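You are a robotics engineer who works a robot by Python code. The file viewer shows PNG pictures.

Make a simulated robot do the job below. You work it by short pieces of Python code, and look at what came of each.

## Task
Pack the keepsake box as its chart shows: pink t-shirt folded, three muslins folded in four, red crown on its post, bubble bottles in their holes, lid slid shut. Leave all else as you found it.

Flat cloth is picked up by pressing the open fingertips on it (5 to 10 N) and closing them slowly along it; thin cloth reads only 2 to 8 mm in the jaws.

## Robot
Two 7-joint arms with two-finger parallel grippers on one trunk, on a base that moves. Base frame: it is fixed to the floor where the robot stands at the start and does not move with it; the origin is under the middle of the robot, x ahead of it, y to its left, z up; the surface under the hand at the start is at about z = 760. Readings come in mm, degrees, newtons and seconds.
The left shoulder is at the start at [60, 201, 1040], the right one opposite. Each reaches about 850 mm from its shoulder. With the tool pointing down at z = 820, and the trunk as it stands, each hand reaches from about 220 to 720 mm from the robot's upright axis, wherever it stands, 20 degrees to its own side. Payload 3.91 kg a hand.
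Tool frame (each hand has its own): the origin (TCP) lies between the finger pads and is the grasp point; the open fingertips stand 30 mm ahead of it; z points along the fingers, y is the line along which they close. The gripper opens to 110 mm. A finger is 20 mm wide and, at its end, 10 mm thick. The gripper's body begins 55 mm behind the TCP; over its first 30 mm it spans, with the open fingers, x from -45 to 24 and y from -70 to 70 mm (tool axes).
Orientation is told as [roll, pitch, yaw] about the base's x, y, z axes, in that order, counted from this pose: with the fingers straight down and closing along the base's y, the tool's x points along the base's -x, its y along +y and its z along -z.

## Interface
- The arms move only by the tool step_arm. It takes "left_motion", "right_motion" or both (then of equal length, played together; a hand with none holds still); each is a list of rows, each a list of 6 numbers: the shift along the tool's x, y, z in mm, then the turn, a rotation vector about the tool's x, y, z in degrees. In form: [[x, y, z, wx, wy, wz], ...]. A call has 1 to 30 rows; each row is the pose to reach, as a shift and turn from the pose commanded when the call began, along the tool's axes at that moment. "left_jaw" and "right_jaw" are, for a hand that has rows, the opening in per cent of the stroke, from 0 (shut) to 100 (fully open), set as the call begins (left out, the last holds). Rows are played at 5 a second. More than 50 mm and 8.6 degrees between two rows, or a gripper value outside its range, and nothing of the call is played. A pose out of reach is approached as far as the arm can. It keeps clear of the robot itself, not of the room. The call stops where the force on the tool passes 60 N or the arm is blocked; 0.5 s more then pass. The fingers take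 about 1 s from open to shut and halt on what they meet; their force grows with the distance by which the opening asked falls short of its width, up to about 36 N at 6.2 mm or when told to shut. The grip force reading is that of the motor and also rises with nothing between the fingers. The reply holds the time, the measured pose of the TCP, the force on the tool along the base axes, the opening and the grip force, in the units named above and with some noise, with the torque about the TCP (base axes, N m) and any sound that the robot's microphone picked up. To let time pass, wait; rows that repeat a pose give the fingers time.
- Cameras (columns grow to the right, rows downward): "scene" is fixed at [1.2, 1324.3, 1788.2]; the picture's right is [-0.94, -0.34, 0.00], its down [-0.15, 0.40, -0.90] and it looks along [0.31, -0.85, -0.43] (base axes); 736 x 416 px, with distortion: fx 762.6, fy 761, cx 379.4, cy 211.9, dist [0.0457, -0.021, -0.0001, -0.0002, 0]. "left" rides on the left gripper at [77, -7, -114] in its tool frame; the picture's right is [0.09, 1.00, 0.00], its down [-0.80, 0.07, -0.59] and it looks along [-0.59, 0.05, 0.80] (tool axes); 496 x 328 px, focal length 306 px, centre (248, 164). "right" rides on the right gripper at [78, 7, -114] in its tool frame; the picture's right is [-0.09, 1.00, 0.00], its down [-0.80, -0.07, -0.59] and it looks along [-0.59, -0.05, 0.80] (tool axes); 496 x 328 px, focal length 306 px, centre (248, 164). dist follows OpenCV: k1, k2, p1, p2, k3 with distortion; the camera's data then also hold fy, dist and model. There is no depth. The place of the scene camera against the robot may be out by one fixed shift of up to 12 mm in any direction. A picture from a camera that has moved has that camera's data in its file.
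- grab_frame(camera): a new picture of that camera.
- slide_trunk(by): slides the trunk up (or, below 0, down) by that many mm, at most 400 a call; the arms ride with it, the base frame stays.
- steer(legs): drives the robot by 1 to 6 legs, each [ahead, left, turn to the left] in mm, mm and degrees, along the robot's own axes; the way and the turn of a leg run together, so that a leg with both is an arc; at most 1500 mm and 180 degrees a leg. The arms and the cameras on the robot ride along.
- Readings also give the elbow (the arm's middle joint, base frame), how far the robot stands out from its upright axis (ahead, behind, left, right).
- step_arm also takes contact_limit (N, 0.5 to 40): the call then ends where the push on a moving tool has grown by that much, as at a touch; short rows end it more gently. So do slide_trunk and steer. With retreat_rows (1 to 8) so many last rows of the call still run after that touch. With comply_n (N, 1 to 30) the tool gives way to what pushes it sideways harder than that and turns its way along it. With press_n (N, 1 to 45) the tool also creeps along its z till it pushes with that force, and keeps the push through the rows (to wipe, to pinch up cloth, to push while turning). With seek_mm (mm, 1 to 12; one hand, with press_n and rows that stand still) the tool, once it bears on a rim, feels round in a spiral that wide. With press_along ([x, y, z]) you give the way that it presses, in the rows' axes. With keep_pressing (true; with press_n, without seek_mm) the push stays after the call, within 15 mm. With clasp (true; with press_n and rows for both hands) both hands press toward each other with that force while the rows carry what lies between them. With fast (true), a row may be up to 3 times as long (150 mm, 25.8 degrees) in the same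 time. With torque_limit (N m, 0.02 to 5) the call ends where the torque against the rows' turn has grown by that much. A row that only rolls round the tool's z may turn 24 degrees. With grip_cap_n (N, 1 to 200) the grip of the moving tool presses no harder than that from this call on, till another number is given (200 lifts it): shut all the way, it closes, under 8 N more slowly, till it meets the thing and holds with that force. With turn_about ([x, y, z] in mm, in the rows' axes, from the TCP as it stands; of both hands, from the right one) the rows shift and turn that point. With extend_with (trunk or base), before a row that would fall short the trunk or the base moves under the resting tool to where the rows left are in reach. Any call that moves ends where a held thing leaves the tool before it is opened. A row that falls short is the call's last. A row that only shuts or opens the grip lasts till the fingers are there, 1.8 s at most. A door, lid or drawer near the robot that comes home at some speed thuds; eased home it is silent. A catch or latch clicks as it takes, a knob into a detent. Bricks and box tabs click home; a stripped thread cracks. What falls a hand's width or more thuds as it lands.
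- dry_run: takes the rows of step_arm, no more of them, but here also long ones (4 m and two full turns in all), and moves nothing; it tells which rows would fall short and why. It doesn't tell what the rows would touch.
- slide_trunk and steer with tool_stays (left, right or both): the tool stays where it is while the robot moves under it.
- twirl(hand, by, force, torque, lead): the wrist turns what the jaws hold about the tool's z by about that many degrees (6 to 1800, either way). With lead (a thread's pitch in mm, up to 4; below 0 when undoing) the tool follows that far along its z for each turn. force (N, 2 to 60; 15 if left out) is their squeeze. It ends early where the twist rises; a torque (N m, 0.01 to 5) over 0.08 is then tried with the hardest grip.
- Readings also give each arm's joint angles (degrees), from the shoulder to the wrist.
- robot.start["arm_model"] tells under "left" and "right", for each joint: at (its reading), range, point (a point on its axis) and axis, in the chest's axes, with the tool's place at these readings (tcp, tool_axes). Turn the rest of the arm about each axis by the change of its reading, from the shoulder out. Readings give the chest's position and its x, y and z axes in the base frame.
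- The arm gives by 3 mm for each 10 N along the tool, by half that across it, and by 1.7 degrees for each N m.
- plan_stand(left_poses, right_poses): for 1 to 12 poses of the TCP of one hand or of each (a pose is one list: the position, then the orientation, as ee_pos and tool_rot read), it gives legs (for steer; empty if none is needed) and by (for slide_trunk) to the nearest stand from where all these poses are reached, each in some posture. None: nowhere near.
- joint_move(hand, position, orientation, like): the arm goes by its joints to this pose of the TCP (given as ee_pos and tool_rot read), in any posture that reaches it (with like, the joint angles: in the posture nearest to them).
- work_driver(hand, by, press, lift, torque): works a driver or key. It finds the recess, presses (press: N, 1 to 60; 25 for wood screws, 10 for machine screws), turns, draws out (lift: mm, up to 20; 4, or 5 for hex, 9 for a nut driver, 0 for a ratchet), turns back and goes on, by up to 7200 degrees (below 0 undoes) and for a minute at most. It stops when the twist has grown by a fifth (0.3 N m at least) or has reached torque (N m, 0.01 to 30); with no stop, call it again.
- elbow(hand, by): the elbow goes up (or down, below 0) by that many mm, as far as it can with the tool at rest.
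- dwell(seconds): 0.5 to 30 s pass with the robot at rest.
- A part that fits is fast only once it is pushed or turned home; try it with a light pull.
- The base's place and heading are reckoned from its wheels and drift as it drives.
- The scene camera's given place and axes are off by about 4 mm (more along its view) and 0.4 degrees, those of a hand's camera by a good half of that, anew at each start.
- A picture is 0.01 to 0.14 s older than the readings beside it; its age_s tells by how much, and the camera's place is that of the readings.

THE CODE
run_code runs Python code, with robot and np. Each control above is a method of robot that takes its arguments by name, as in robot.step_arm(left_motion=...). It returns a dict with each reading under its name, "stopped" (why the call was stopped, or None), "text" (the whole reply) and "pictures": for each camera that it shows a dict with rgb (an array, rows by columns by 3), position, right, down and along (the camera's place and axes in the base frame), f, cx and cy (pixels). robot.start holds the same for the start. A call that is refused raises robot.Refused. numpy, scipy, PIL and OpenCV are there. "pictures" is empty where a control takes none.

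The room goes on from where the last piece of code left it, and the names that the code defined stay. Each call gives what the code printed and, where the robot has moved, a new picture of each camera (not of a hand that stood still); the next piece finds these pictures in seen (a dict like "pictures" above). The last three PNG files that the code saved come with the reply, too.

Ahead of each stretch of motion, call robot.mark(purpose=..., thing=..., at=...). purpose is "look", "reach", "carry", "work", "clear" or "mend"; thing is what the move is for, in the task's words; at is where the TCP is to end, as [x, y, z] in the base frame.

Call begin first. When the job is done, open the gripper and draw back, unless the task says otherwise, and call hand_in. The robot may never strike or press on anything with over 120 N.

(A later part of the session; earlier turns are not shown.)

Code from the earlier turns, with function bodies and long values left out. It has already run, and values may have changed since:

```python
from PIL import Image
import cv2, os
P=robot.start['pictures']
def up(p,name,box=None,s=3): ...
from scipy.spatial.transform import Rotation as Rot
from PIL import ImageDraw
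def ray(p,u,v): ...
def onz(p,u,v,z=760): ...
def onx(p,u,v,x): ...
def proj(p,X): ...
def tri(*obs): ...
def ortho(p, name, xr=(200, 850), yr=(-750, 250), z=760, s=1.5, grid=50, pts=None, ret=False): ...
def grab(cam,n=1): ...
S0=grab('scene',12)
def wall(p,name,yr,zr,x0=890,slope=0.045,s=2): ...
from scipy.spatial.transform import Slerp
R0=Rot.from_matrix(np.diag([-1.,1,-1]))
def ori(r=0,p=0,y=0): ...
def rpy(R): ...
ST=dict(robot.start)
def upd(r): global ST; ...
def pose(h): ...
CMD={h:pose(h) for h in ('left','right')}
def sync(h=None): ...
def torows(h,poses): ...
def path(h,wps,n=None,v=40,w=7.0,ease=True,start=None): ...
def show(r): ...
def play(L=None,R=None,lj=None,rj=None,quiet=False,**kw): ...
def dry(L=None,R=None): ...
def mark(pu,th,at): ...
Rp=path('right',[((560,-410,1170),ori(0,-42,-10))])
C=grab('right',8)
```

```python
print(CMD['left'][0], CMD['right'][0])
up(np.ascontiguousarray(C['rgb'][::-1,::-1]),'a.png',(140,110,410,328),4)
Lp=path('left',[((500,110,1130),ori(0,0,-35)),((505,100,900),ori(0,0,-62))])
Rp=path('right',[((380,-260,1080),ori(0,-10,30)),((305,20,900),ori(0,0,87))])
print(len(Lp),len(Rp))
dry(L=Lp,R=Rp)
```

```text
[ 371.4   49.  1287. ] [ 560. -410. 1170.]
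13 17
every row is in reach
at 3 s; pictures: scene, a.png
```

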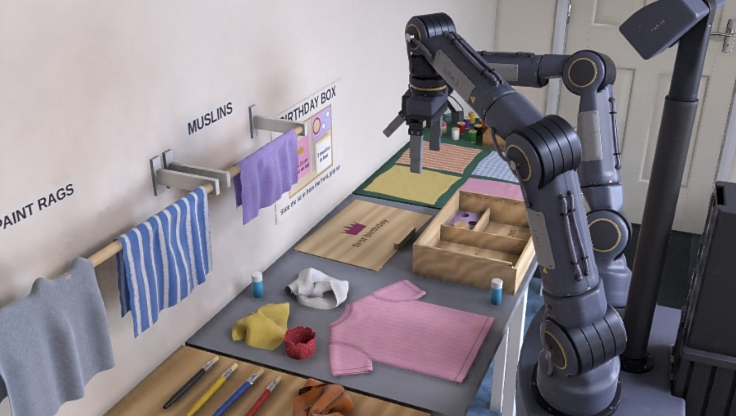

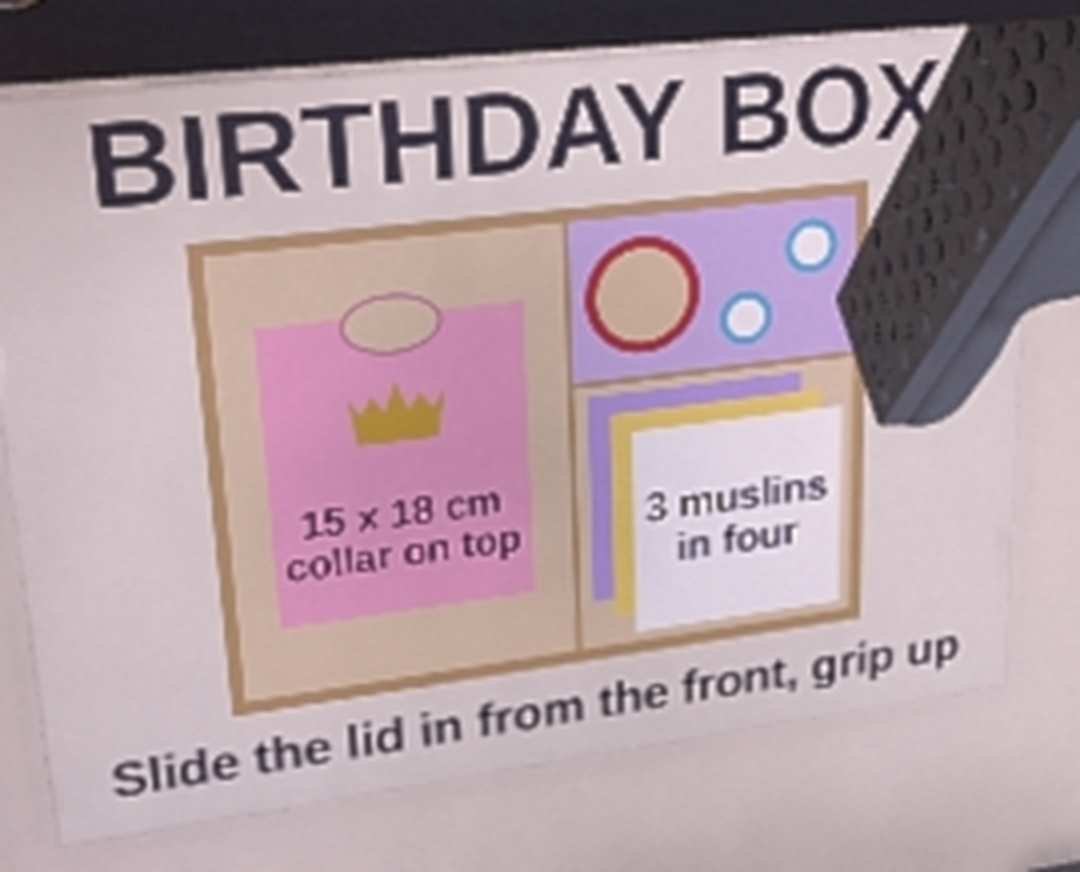

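```python
mark('reach','pink t-shirt',(505,100,900))
r=play(L=Lp,R=Rp,lj=40,rj=40)
print(r['text'])
L1=grab('left',4);R1=grab('right',4)
ortho(L1,'a.png',(380,700),(-120,200),s=3,grid=20)
ortho(R1,'b.png',(200,480),(-130,170),s=3,grid=20)
```

```text
t=7.3 stop=None
 l p=[506.4, 100.5, 898.9] rot=[0.0, 0.1, -61.7] F=[0.1, -0.5, 0.1] w=43.9 g=0.1
 r p=[306.2, 19.7, 898.7] rot=[-0.1, 0.0, 86.9] F=[0.1, 0.0, 0.0] w=43.9 g=0.1
  left joints allow a turn about the tool's z of: [160.0, -250.0]
  right joints allow a turn about the tool's z of: [270.0, -180.0]
clock: 7.3
left_ee_pos: [506.4, 100.5, 898.9]
left_tool_rot: [0.0, 0.1, -61.7]
left_contact_force: [0.1, -0.5, 0.1]
left_torque: [0.07, 0.03, 0.0]
left_grip_width: 43.9
left_grasp_force: 0.1
left_joint angles: [-13.4, 47.3, 0.8, 85.8, -24.4, 55.4, -32.1]
left_elbow: [302.0, 226.0, 1275.0]
right_ee_pos: [306.2, 19.7, 898.7]
right_tool_rot: [-0.1, 0.0, 86.9]
right_contact_force: [0.1, 0.0, 0.0]
right_torque: [0.0, 0.01, 0.0]
right_grip_width: 43.9
right_grasp_force: 0.1
right_joint angles: [-31.3, 40.2, 11.8, 115.6, -32.6, 44.1, -18.0]
right_elbow: [246.0, -183.0, 1322.0]
left joints allow a turn about the tool's z of: [160.0, -250.0]
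right joints allow a turn about the tool's z of: [270.0, -180.0]
trunk travel left (down, up): [-484.0, 106.0]
robot x, y, heading: [0.0, 1.4, -0.1]
stands out: [570.0, 290.0, 290.0, 300.0]
chest position: [-15.0, 0.2, 1042.4]
chest axes: [[0.9999, 0.0, 0.0144], [0.0, 1.0, -0.0002], [-0.0144, 0.0002, 0.9999]]
at 7 s; pictures: scene, right, left, a.png, b.png
```

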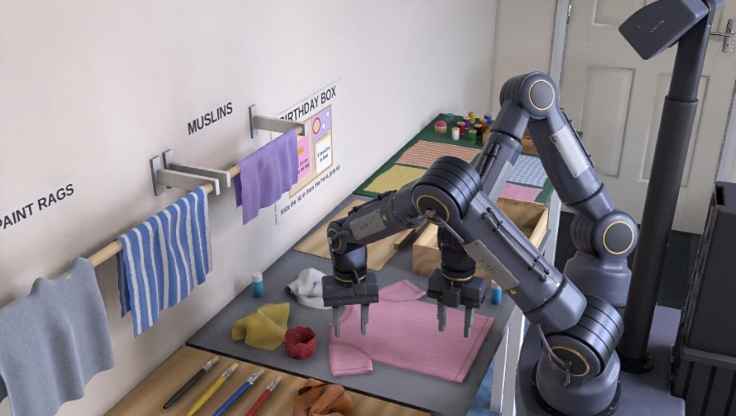

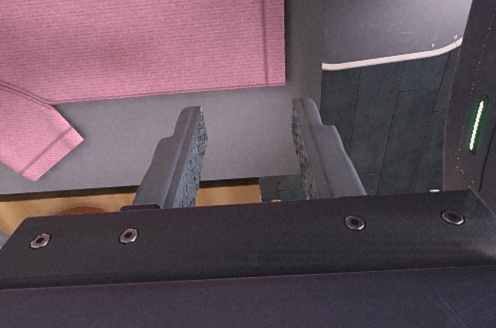

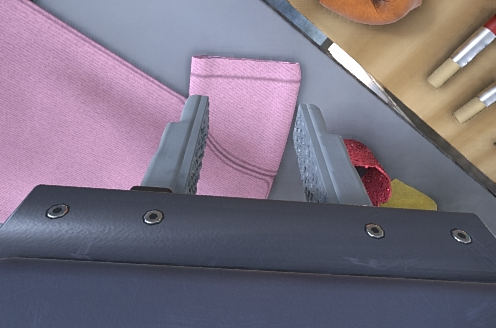

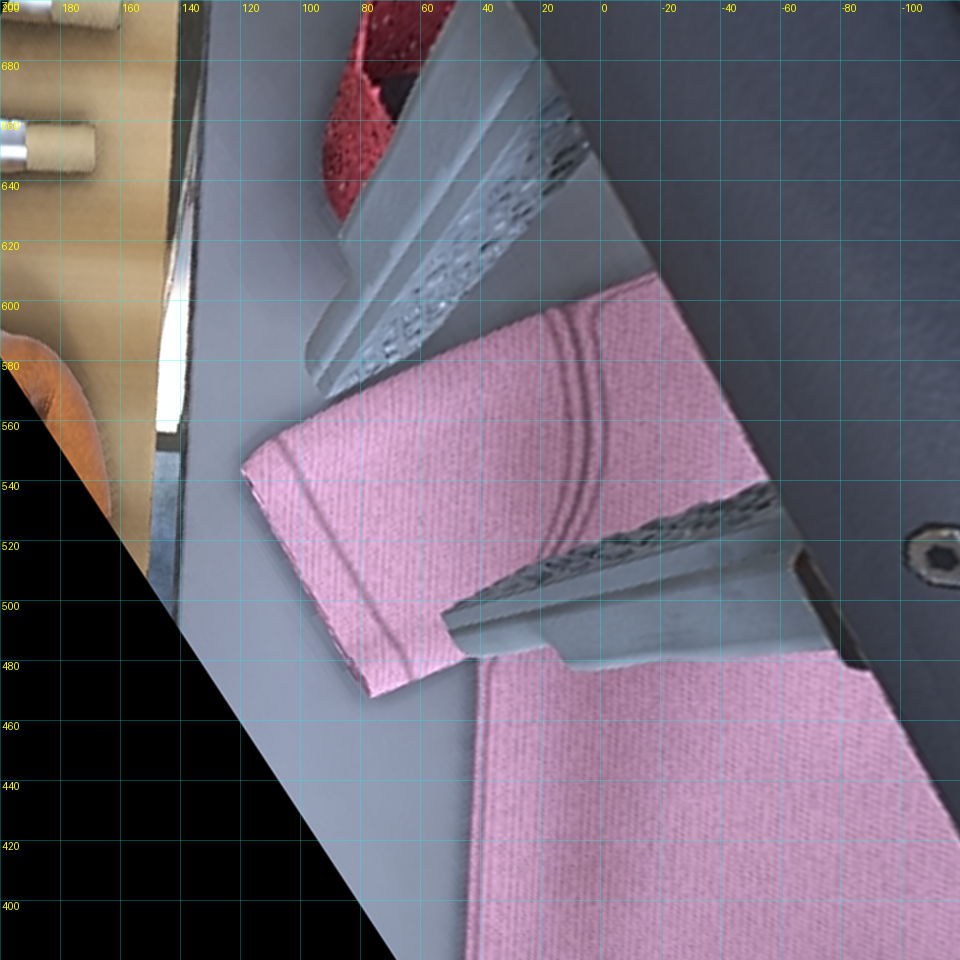

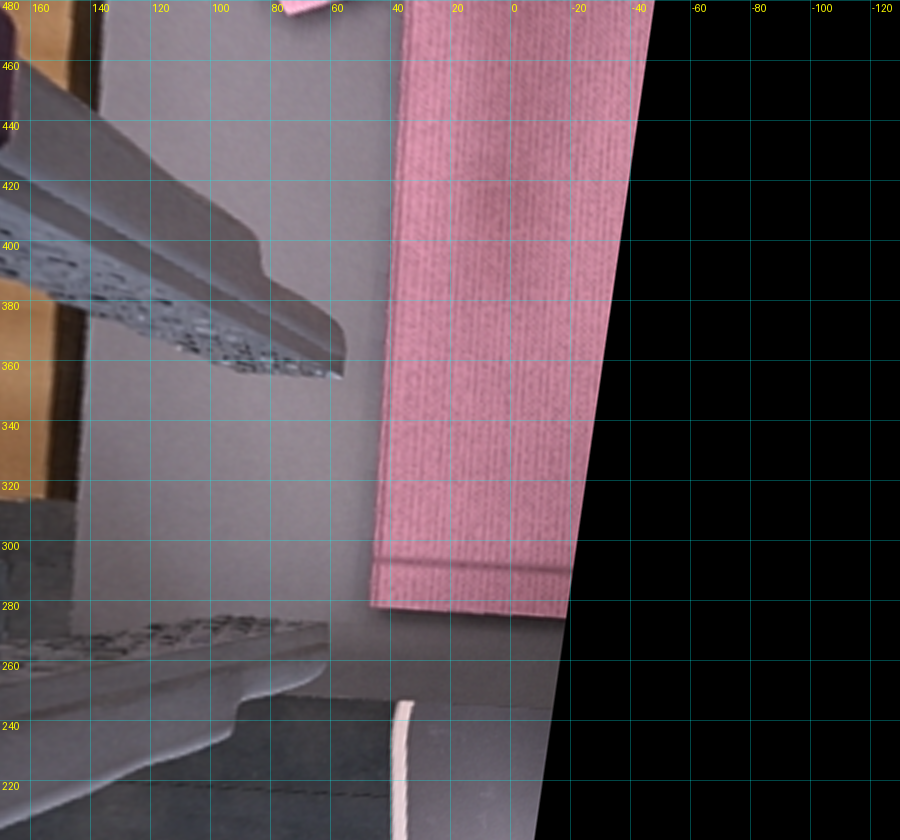

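```python
mark('reach','pink t-shirt',(517,95,792))
r=play(L=path('left',[((516,94,803),ori(0,0,-60))]),R=path('right',[((310,37,803),ori(0,0,87))]))
def hold(h,n): return [CMD[h]]*n
r=play(L=hold('left',6),R=hold('right',6),press_n=7)
up(grab('left',3),'a.png',(100,20,400,220),4);up(grab('right',3),'b.png',(100,20,400,220),4)
```

```text
t=8.5 stop=None
 l p=[517.4, 94.8, 801.9] rot=[0.0, 0.1, -60.2] F=[-0.1, -0.2, 0.0] w=43.9 g=0.0
 r p=[311.0, 37.0, 801.6] rot=[0.0, 0.0, 86.9] F=[0.2, -0.2, -0.1] w=43.9 g=0.0
  left joints allow a turn about the tool's z of: [160.0, -230.0]
  right joints allow a turn about the tool's z of: [270.0, -190.0]
t=9.9 stop=None
 l p=[517.5, 94.9, 792.2] rot=[0.0, 0.0, -60.1] F=[0.2, 0.0, 4.8] w=43.9 g=0.0
 r p=[311.2, 36.8, 792.2] rot=[0.0, 0.0, 87.0] F=[-0.8, -0.4, 7.6] w=43.9 g=0.1
  left_mean force: [0.28, -0.29, 1.5]
  right_mean force: [0.04, -0.23, 1.33]
  left joints allow a turn about the tool's z of: [170.0, -220.0]
  right joints allow a turn about the tool's z of: [270.0, -190.0]
at 10 s; pictures: scene, right, left, a.png, b.png
```

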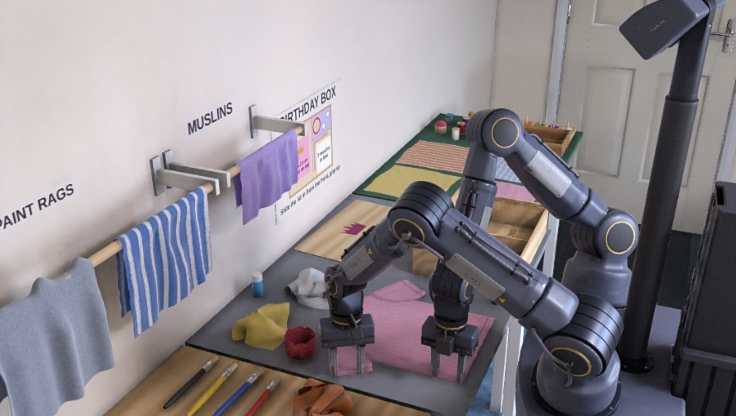

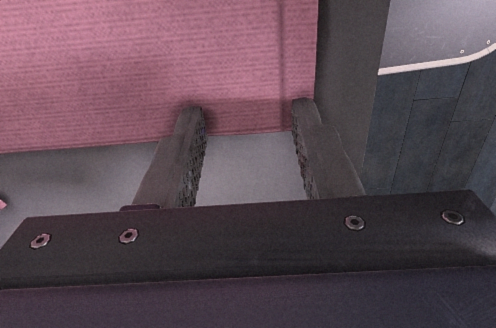

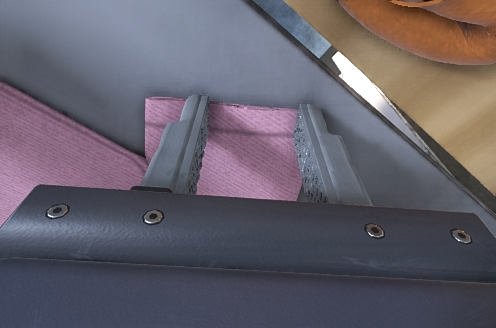

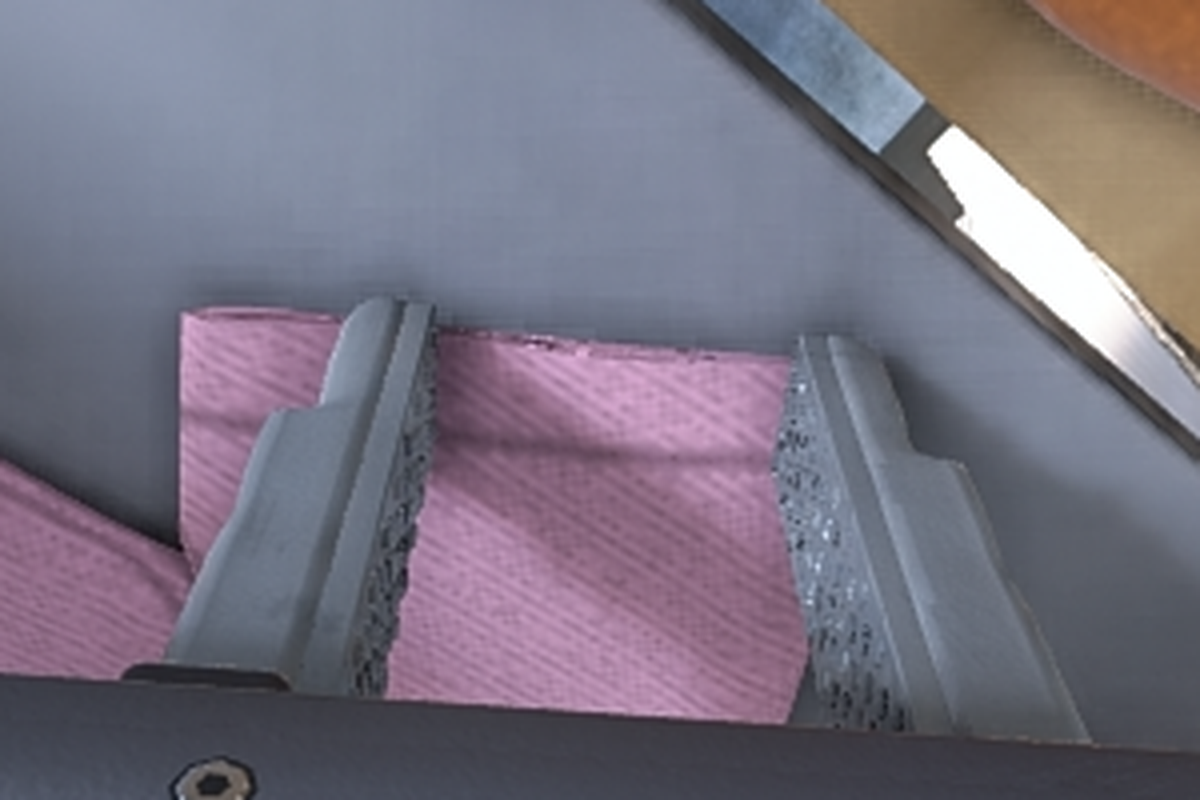

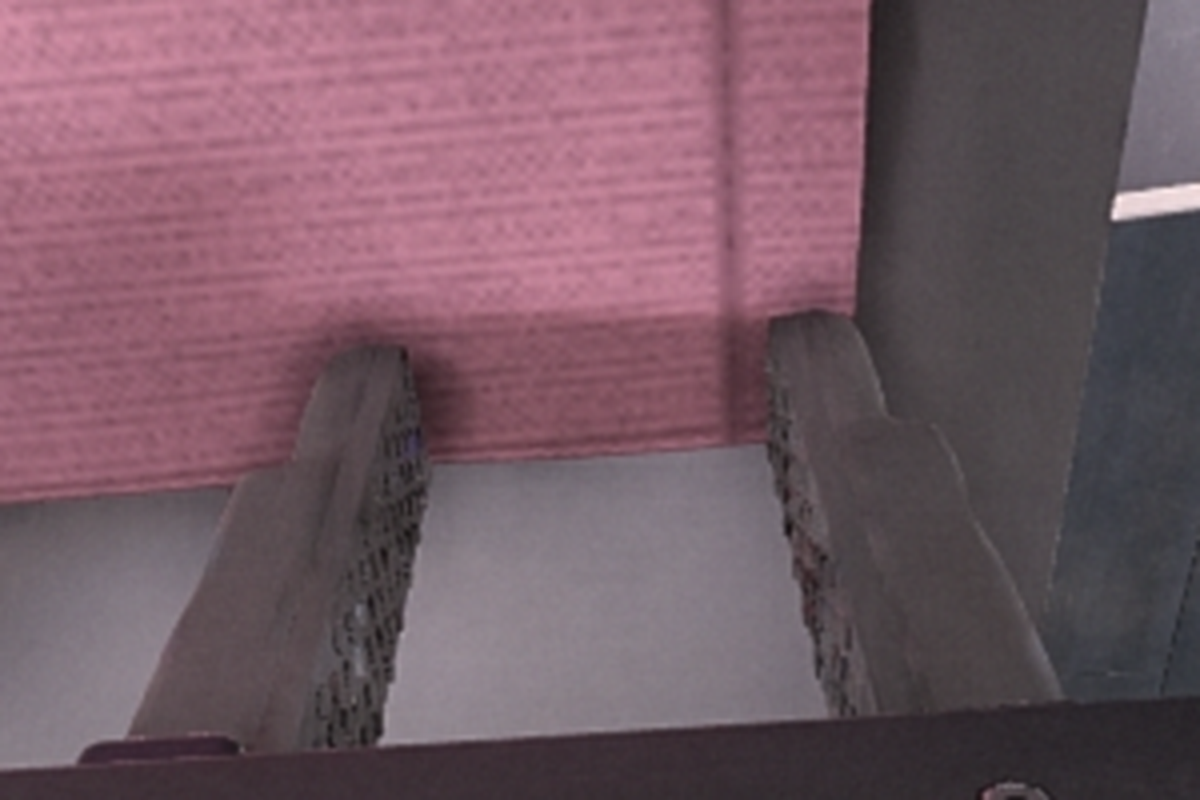

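```python
mark('work','pink t-shirt',(517,95,792))
pR,QR=CMD['right']
r=play(L=hold('left',7),R=path('right',[(pR+[18,-1,0],None)],n=5,ease=False),lj=0,rj=0,press_n=7,grip_cap_n=7)
up(grab('left',3),'a.png',(100,20,400,220),4);up(grab('right',3),'b.png',(100,20,400,220),4)
```

```text
t=12.3 stop=None
 l p=[518.0, 94.6, 792.0] rot=[-0.1, -0.2, -60.0] F=[-0.4, -0.3, 6.7] w=18.0 g=1.1
 r p=[329.9, 35.8, 792.5] rot=[-0.1, 0.0, 86.9] F=[-0.1, 0.5, 3.9] w=18.4 g=0.9
  left_mean force: [-0.17, -0.46, 6.32]
  right_mean force: [-0.62, -0.02, 6.49]
  left joints allow a turn about the tool's z of: [170.0, -230.0]
  right joints allow a turn about the tool's z of: [270.0, -180.0]
at 13 s; pictures: scene, right, left, a.png, b.png
```

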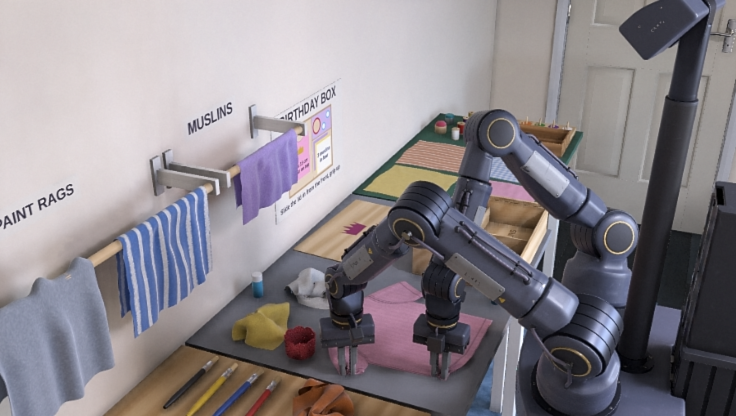

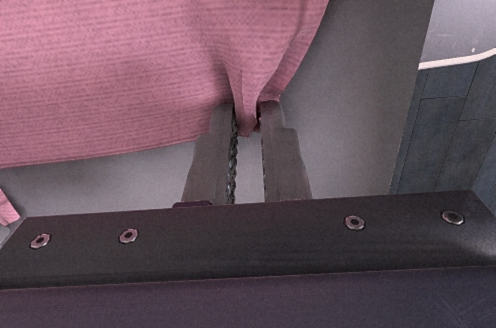

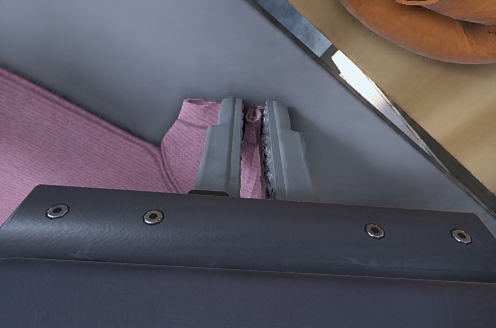

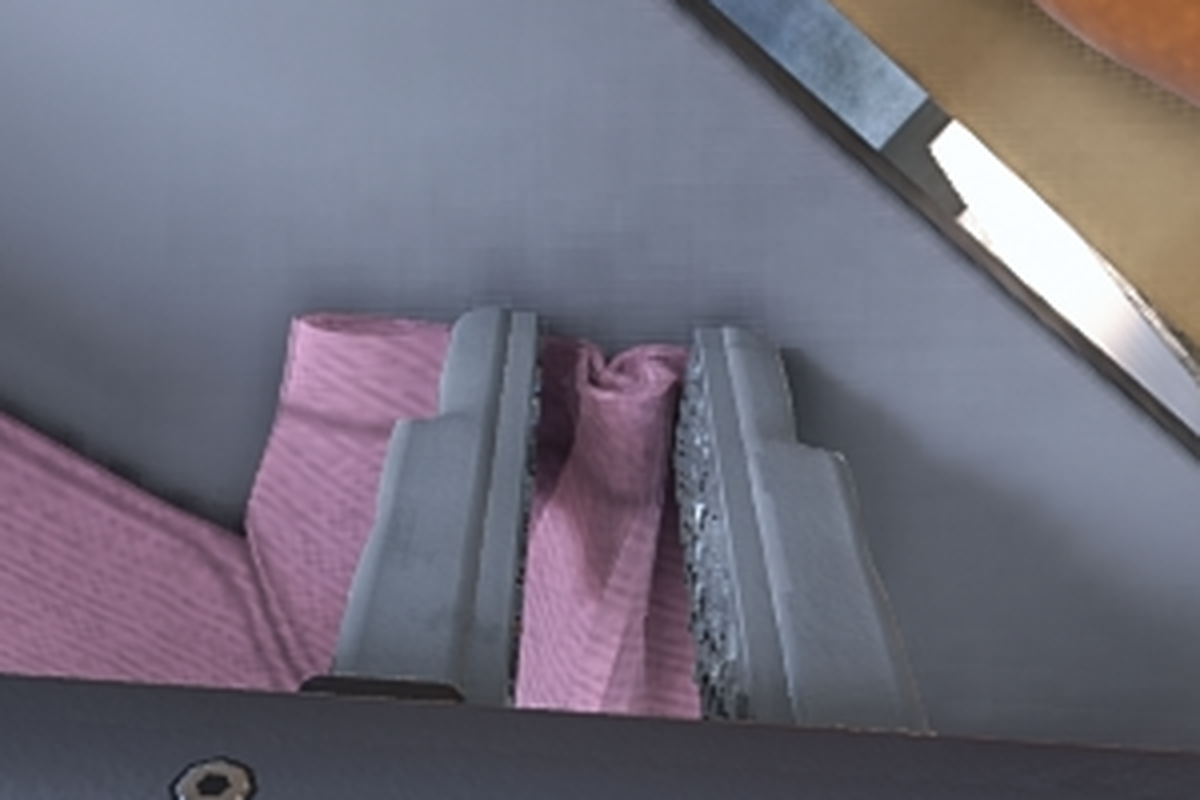

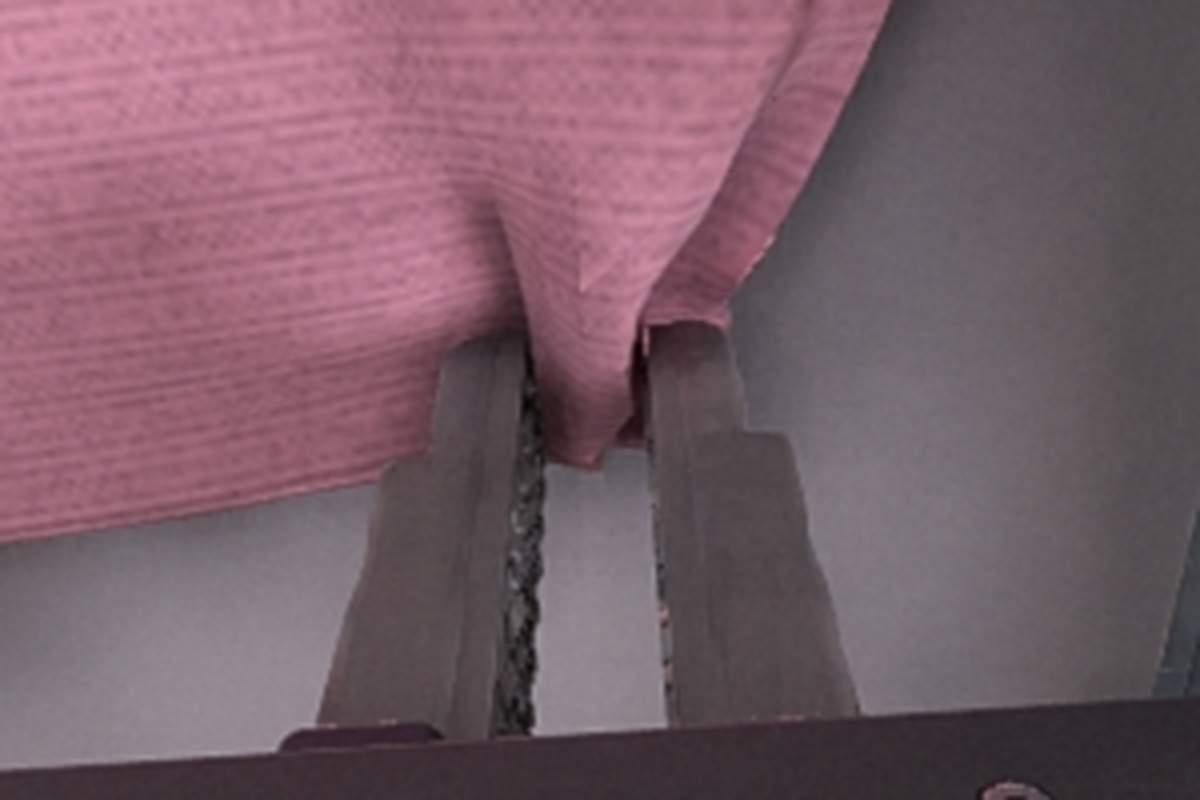

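```python
r=play(L=hold('left',3),R=hold('right',3),lj=0,rj=0,grip_cap_n=25)
up(grab('left',3),'a.png',(100,20,400,220),3);up(grab('right',3),'b.png',(100,20,400,220),3)
ortho(grab('scene',4),'c.png',(220,700),(-400,180),z=762,s=2)
```

```text
t=14.4 stop=None
 l p=[517.9, 94.2, 792.2] rot=[0.0, 0.0, -59.9] F=[0.2, 0.4, 6.0] w=3.7 g=22.4
 r p=[329.7, 36.1, 792.4] rot=[-0.3, 0.1, 86.8] F=[1.2, -0.6, 7.2] w=3.7 g=21.9
  left_mean force: [0.14, 0.18, 6.07]
  right_mean force: [0.98, -0.63, 7.19]
  left joints allow a turn about the tool's z of: [170.0, -230.0]
  right joints allow a turn about the tool's z of: [270.0, -180.0]
at 15 s; pictures: scene, right, left, a.png, b.png, c.png
```

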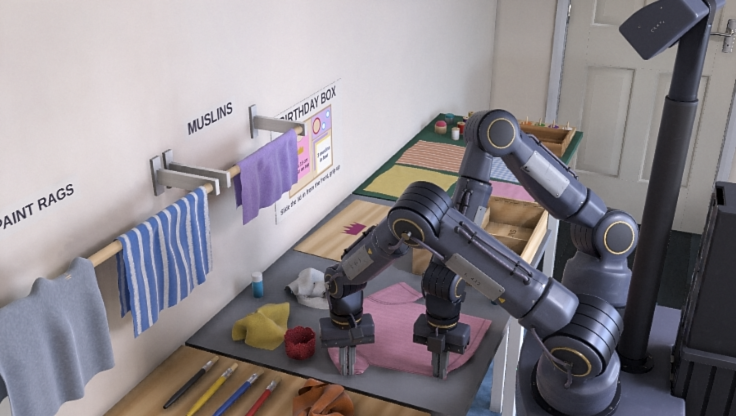

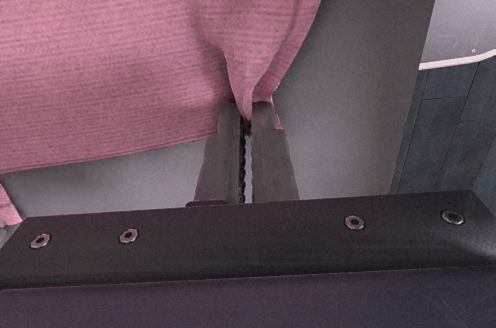

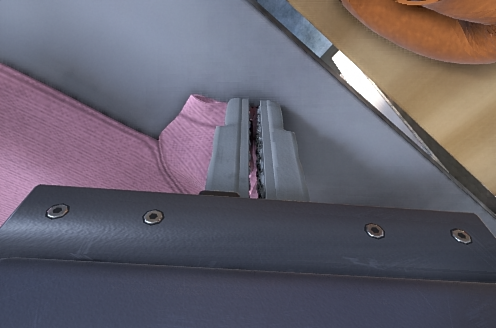

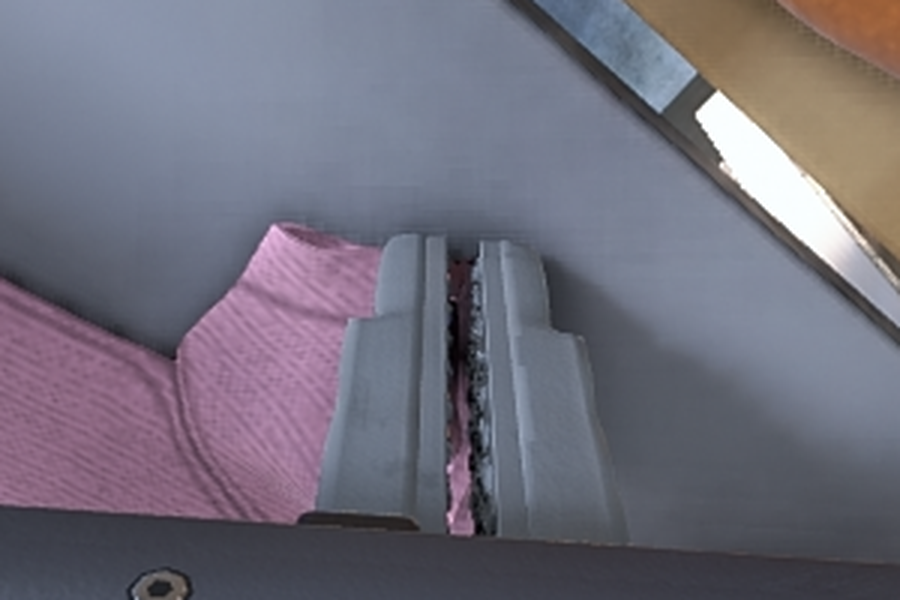

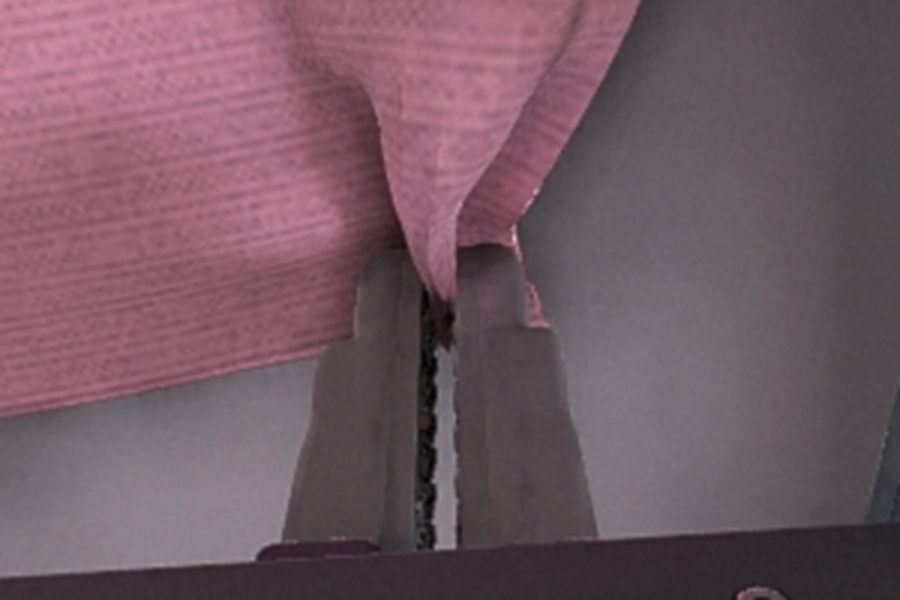

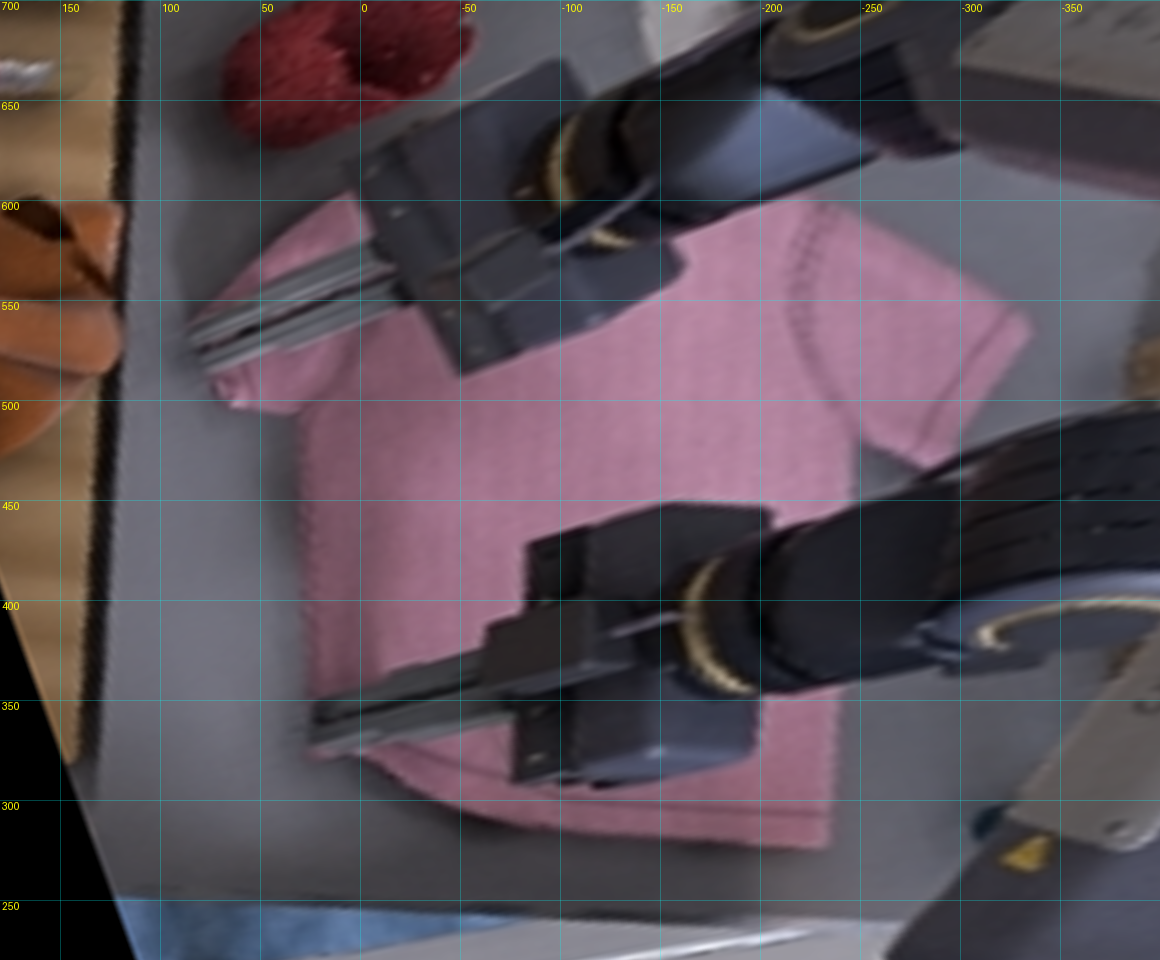

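```python
def tip(h):
    p,Q=CMD[h]; return p+Q.apply([0,0,30])
def attip(t,Q): return (np.array(t,float)-Q.apply([0,0,30]),Q)
def arc(h,end,H,lean,axis,n,yaw=0):
    t0=tip(h);Q0=CMD[h][1];end=np.array(end,float);out=[]
    sp=np.ones(n);sp[0]=sp[-1]=.5;S=np.cumsum(sp)/sp.sum()
    for s in S:
        a=np.pi*s; f=(1-np.cos(a))/2
        t=t0+(end-t0)*f; t[2]+=H*np.sin(a)
        Q=Rot.from_rotvec(np.array(axis,float)*lean*s,degrees=True)*Rot.from_euler('z',yaw*s,degrees=True)*Q0
        out.append(attip(t,Q))
    return out
ax=[np.cos(np.radians(-2)),np.sin(np.radians(-2)),0]
Lp=arc('left',(511,-120,780),72,40,ax,16);Rp=arc('right',(326,-52,778),30,40,ax,16)
d=dry(L=Lp,R=Rp)
if 'every row' in d['text']:
    mark('work','pink t-shirt',Lp[-1][0])
    r=play(L=Lp,R=Rp)
    up(grab('left',3),'a.png',(0,0,496,220),2.5);up(grab('right',3),'b.png',(0,0,496,220),2.5)
    up(grab('scene',4),'c.png',(290,240,530,400),5)
```

```text
left hand would fall short: row 16 (row 16: joint 4 at its end (1 is at the shoulder); short by 8.0 mm and 1.0 degrees; no clear posture reaches the last pose from here; it does with the base 0.0 mm ahead and -200.0 to the left and the trunk moved by -150.0; with extend_with the robot looks for a place from which the rows are in reach)
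at 15 s; pictures: scene
```

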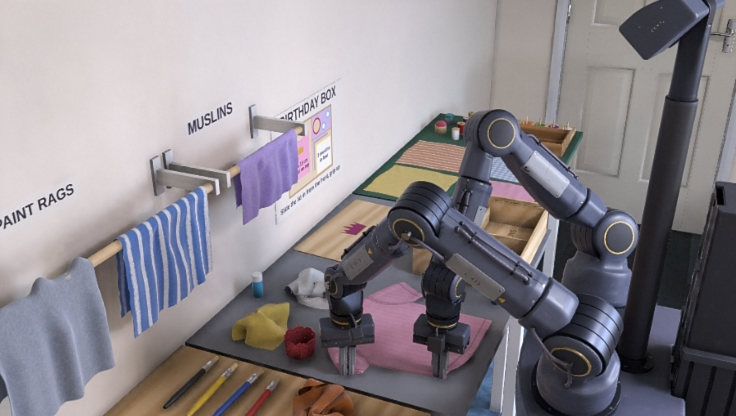

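```python
Lp=arc('left',(511,-120,778),72,30,ax,16);Rp=arc('right',(326,-52,778),30,38,ax,16)
d=dry(L=Lp,R=Rp)
if 'every row' in d['text']:
    mark('work','pink t-shirt',Lp[-1][0])
    r=play(L=Lp,R=Rp)
    up(grab('left',3),'a.png',(0,0,496,220),2.5);up(grab('right',3),'b.png',(0,0,496,220),2.5)
    up(grab('scene',4),'c.png',(290,240,530,400),5)
```

```text
every row is in reach
t=18.2 stop=None
 l p=[510.8, -135.5, 800.9] rot=[16.9, 24.6, -56.3] F=[-0.5, -0.2, 1.0] w=3.7 g=22.4
 r p=[325.0, -70.2, 799.9] rot=[0.7, -37.9, 86.6] F=[0.4, -0.4, 0.6] w=3.7 g=21.5
  left joints allow a turn about the tool's z of: [160.0, -190.0]
  right joints allow a turn about the tool's z of: [340.0, -150.0]
at 18 s; pictures: scene, right, left, a.png, b.png, c.png
```

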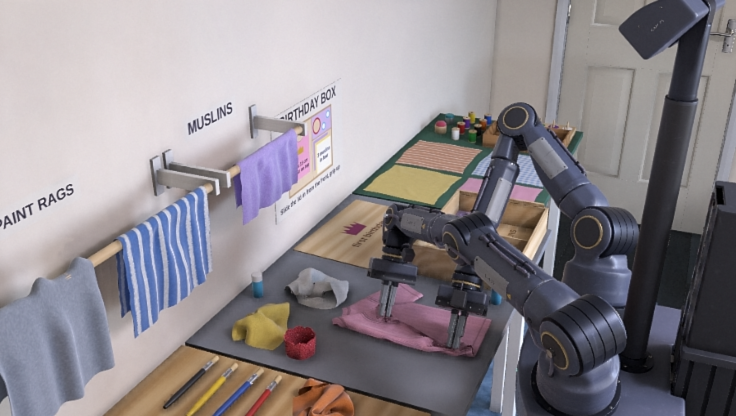

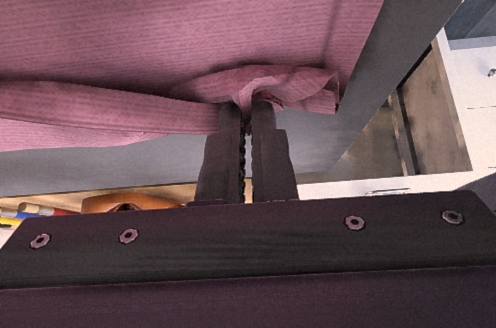

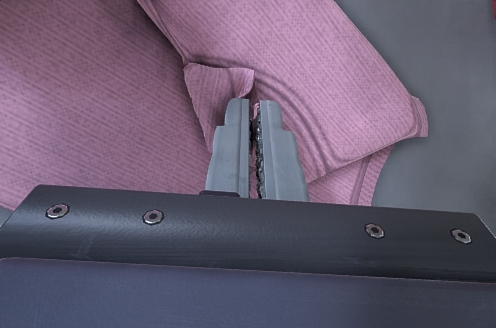

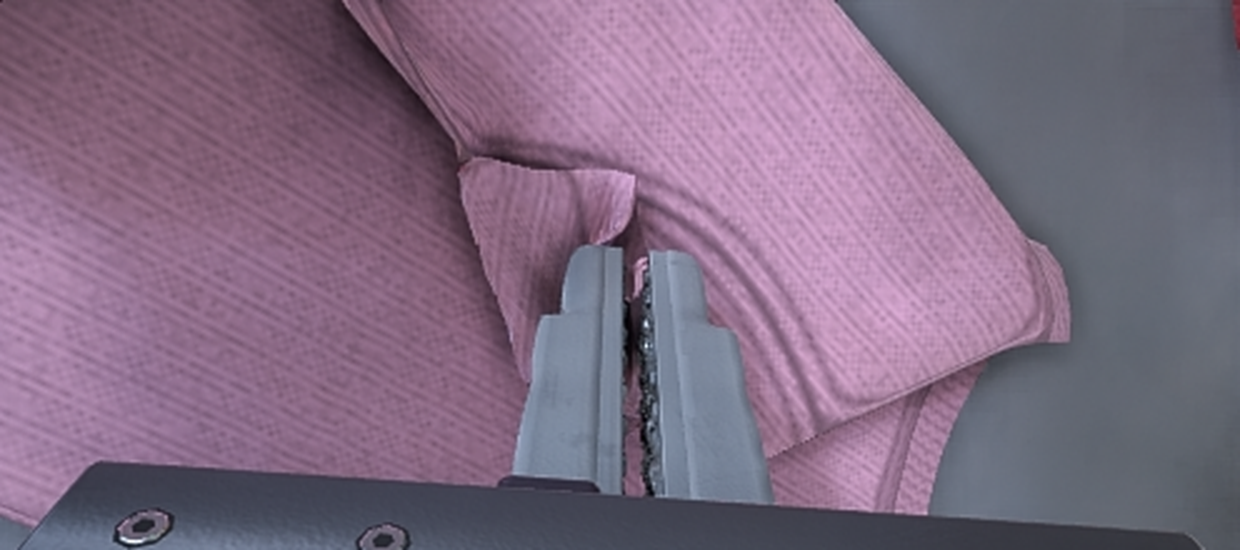

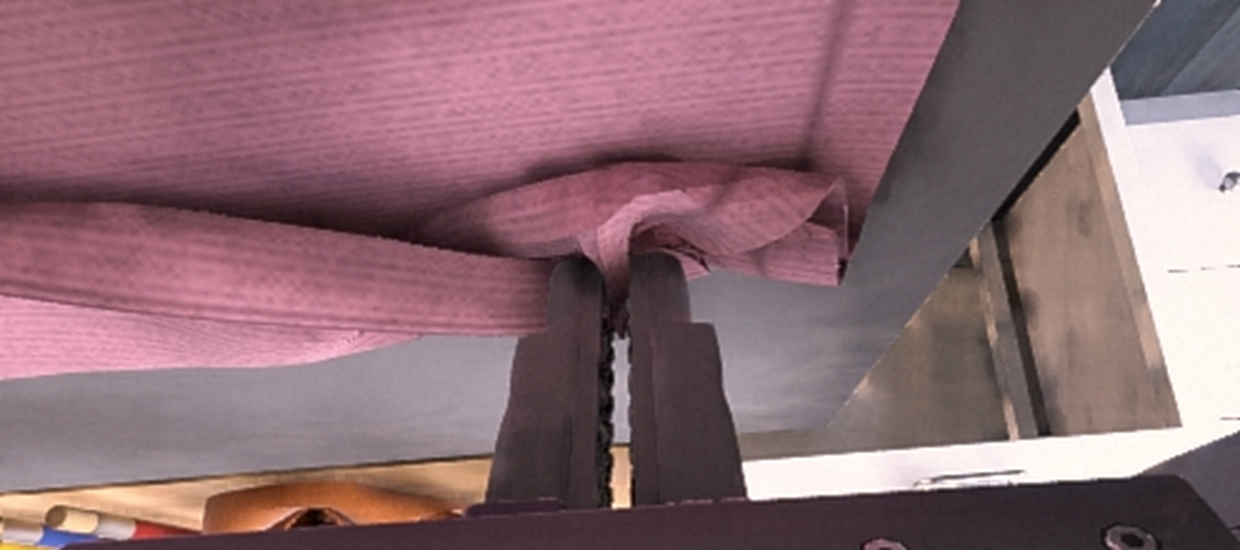

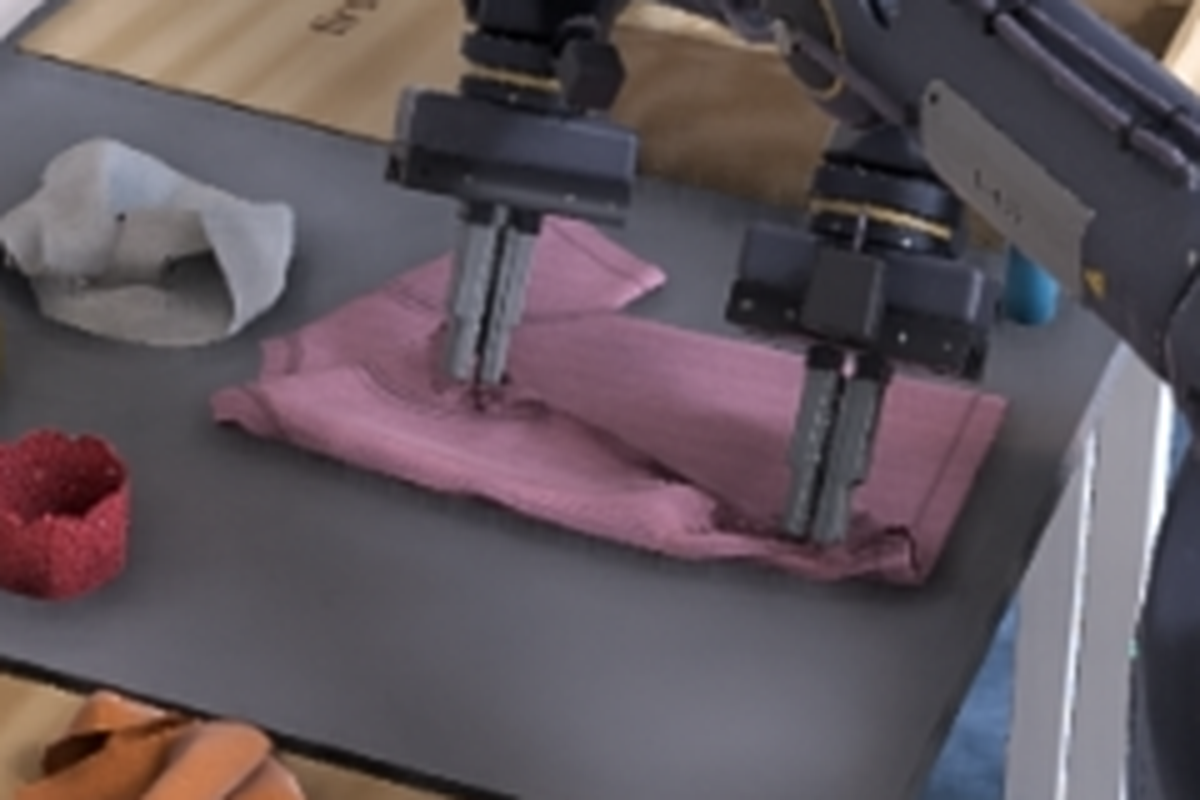

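```python
from scipy.optimize import least_squares
def spx(x,y): return proj(S0,[x,y,760])
COR=[(spx(288,21),(278,46.5,762.5)),(spx(553,93),(543.5,119,762.5)),(spx(481,47),(467.5,75.5,762.5)),(spx(533,-353),(518,-317,762.5)),(spx(464,-304),(448.5,-268,762.5)),
     (spx(620,-365),(603,-336,762)),(spx(642,-88),(626,-58,762.5)),(spx(638,-187),(622,-152,762.5))]
def adj(p,x):
    q=dict(p);Rr=Rot.from_rotvec(x[3:6],degrees=True)
    q['position']=np.array(p['position'])+x[:3]
    for k in('right','down','along'): q[k]=Rr.apply(p[k])
    return q
def fitscene():
    f=lambda x:np.r_[np.concatenate([(proj(adj(S0,x),X)-uv)/0.7 for uv,X in COR]),x[:3]/8,x[3:]/0.4]
    s=least_squares(f,np.zeros(6)); print(s.x, np.round(s.x[3:],2).tolist(), f(s.x)[:-6]*0.7); return s.x
SX=fitscene()
def scene(n=6): return adj(grab('scene',n),SX)
S=scene();ortho(S,'a.png',(220,700),(-400,180),z=763,s=2)
ortho(grab('left',3),'b.png',(380,700),(-220,100),z=766,s=3,grid=20)
```

```text
[ 1.2  8.6 -0.   0.3  0.2 -0.2] [0.35, 0.15, -0.24] [ 0.3 -0.6 -1.3 -0.3  0.4  0.5 -0.3  0.1  0.3  0.4  0.9 -1.   0.3  0.2 -0.5  0.7]
at 18 s; pictures: a.png, b.png
```

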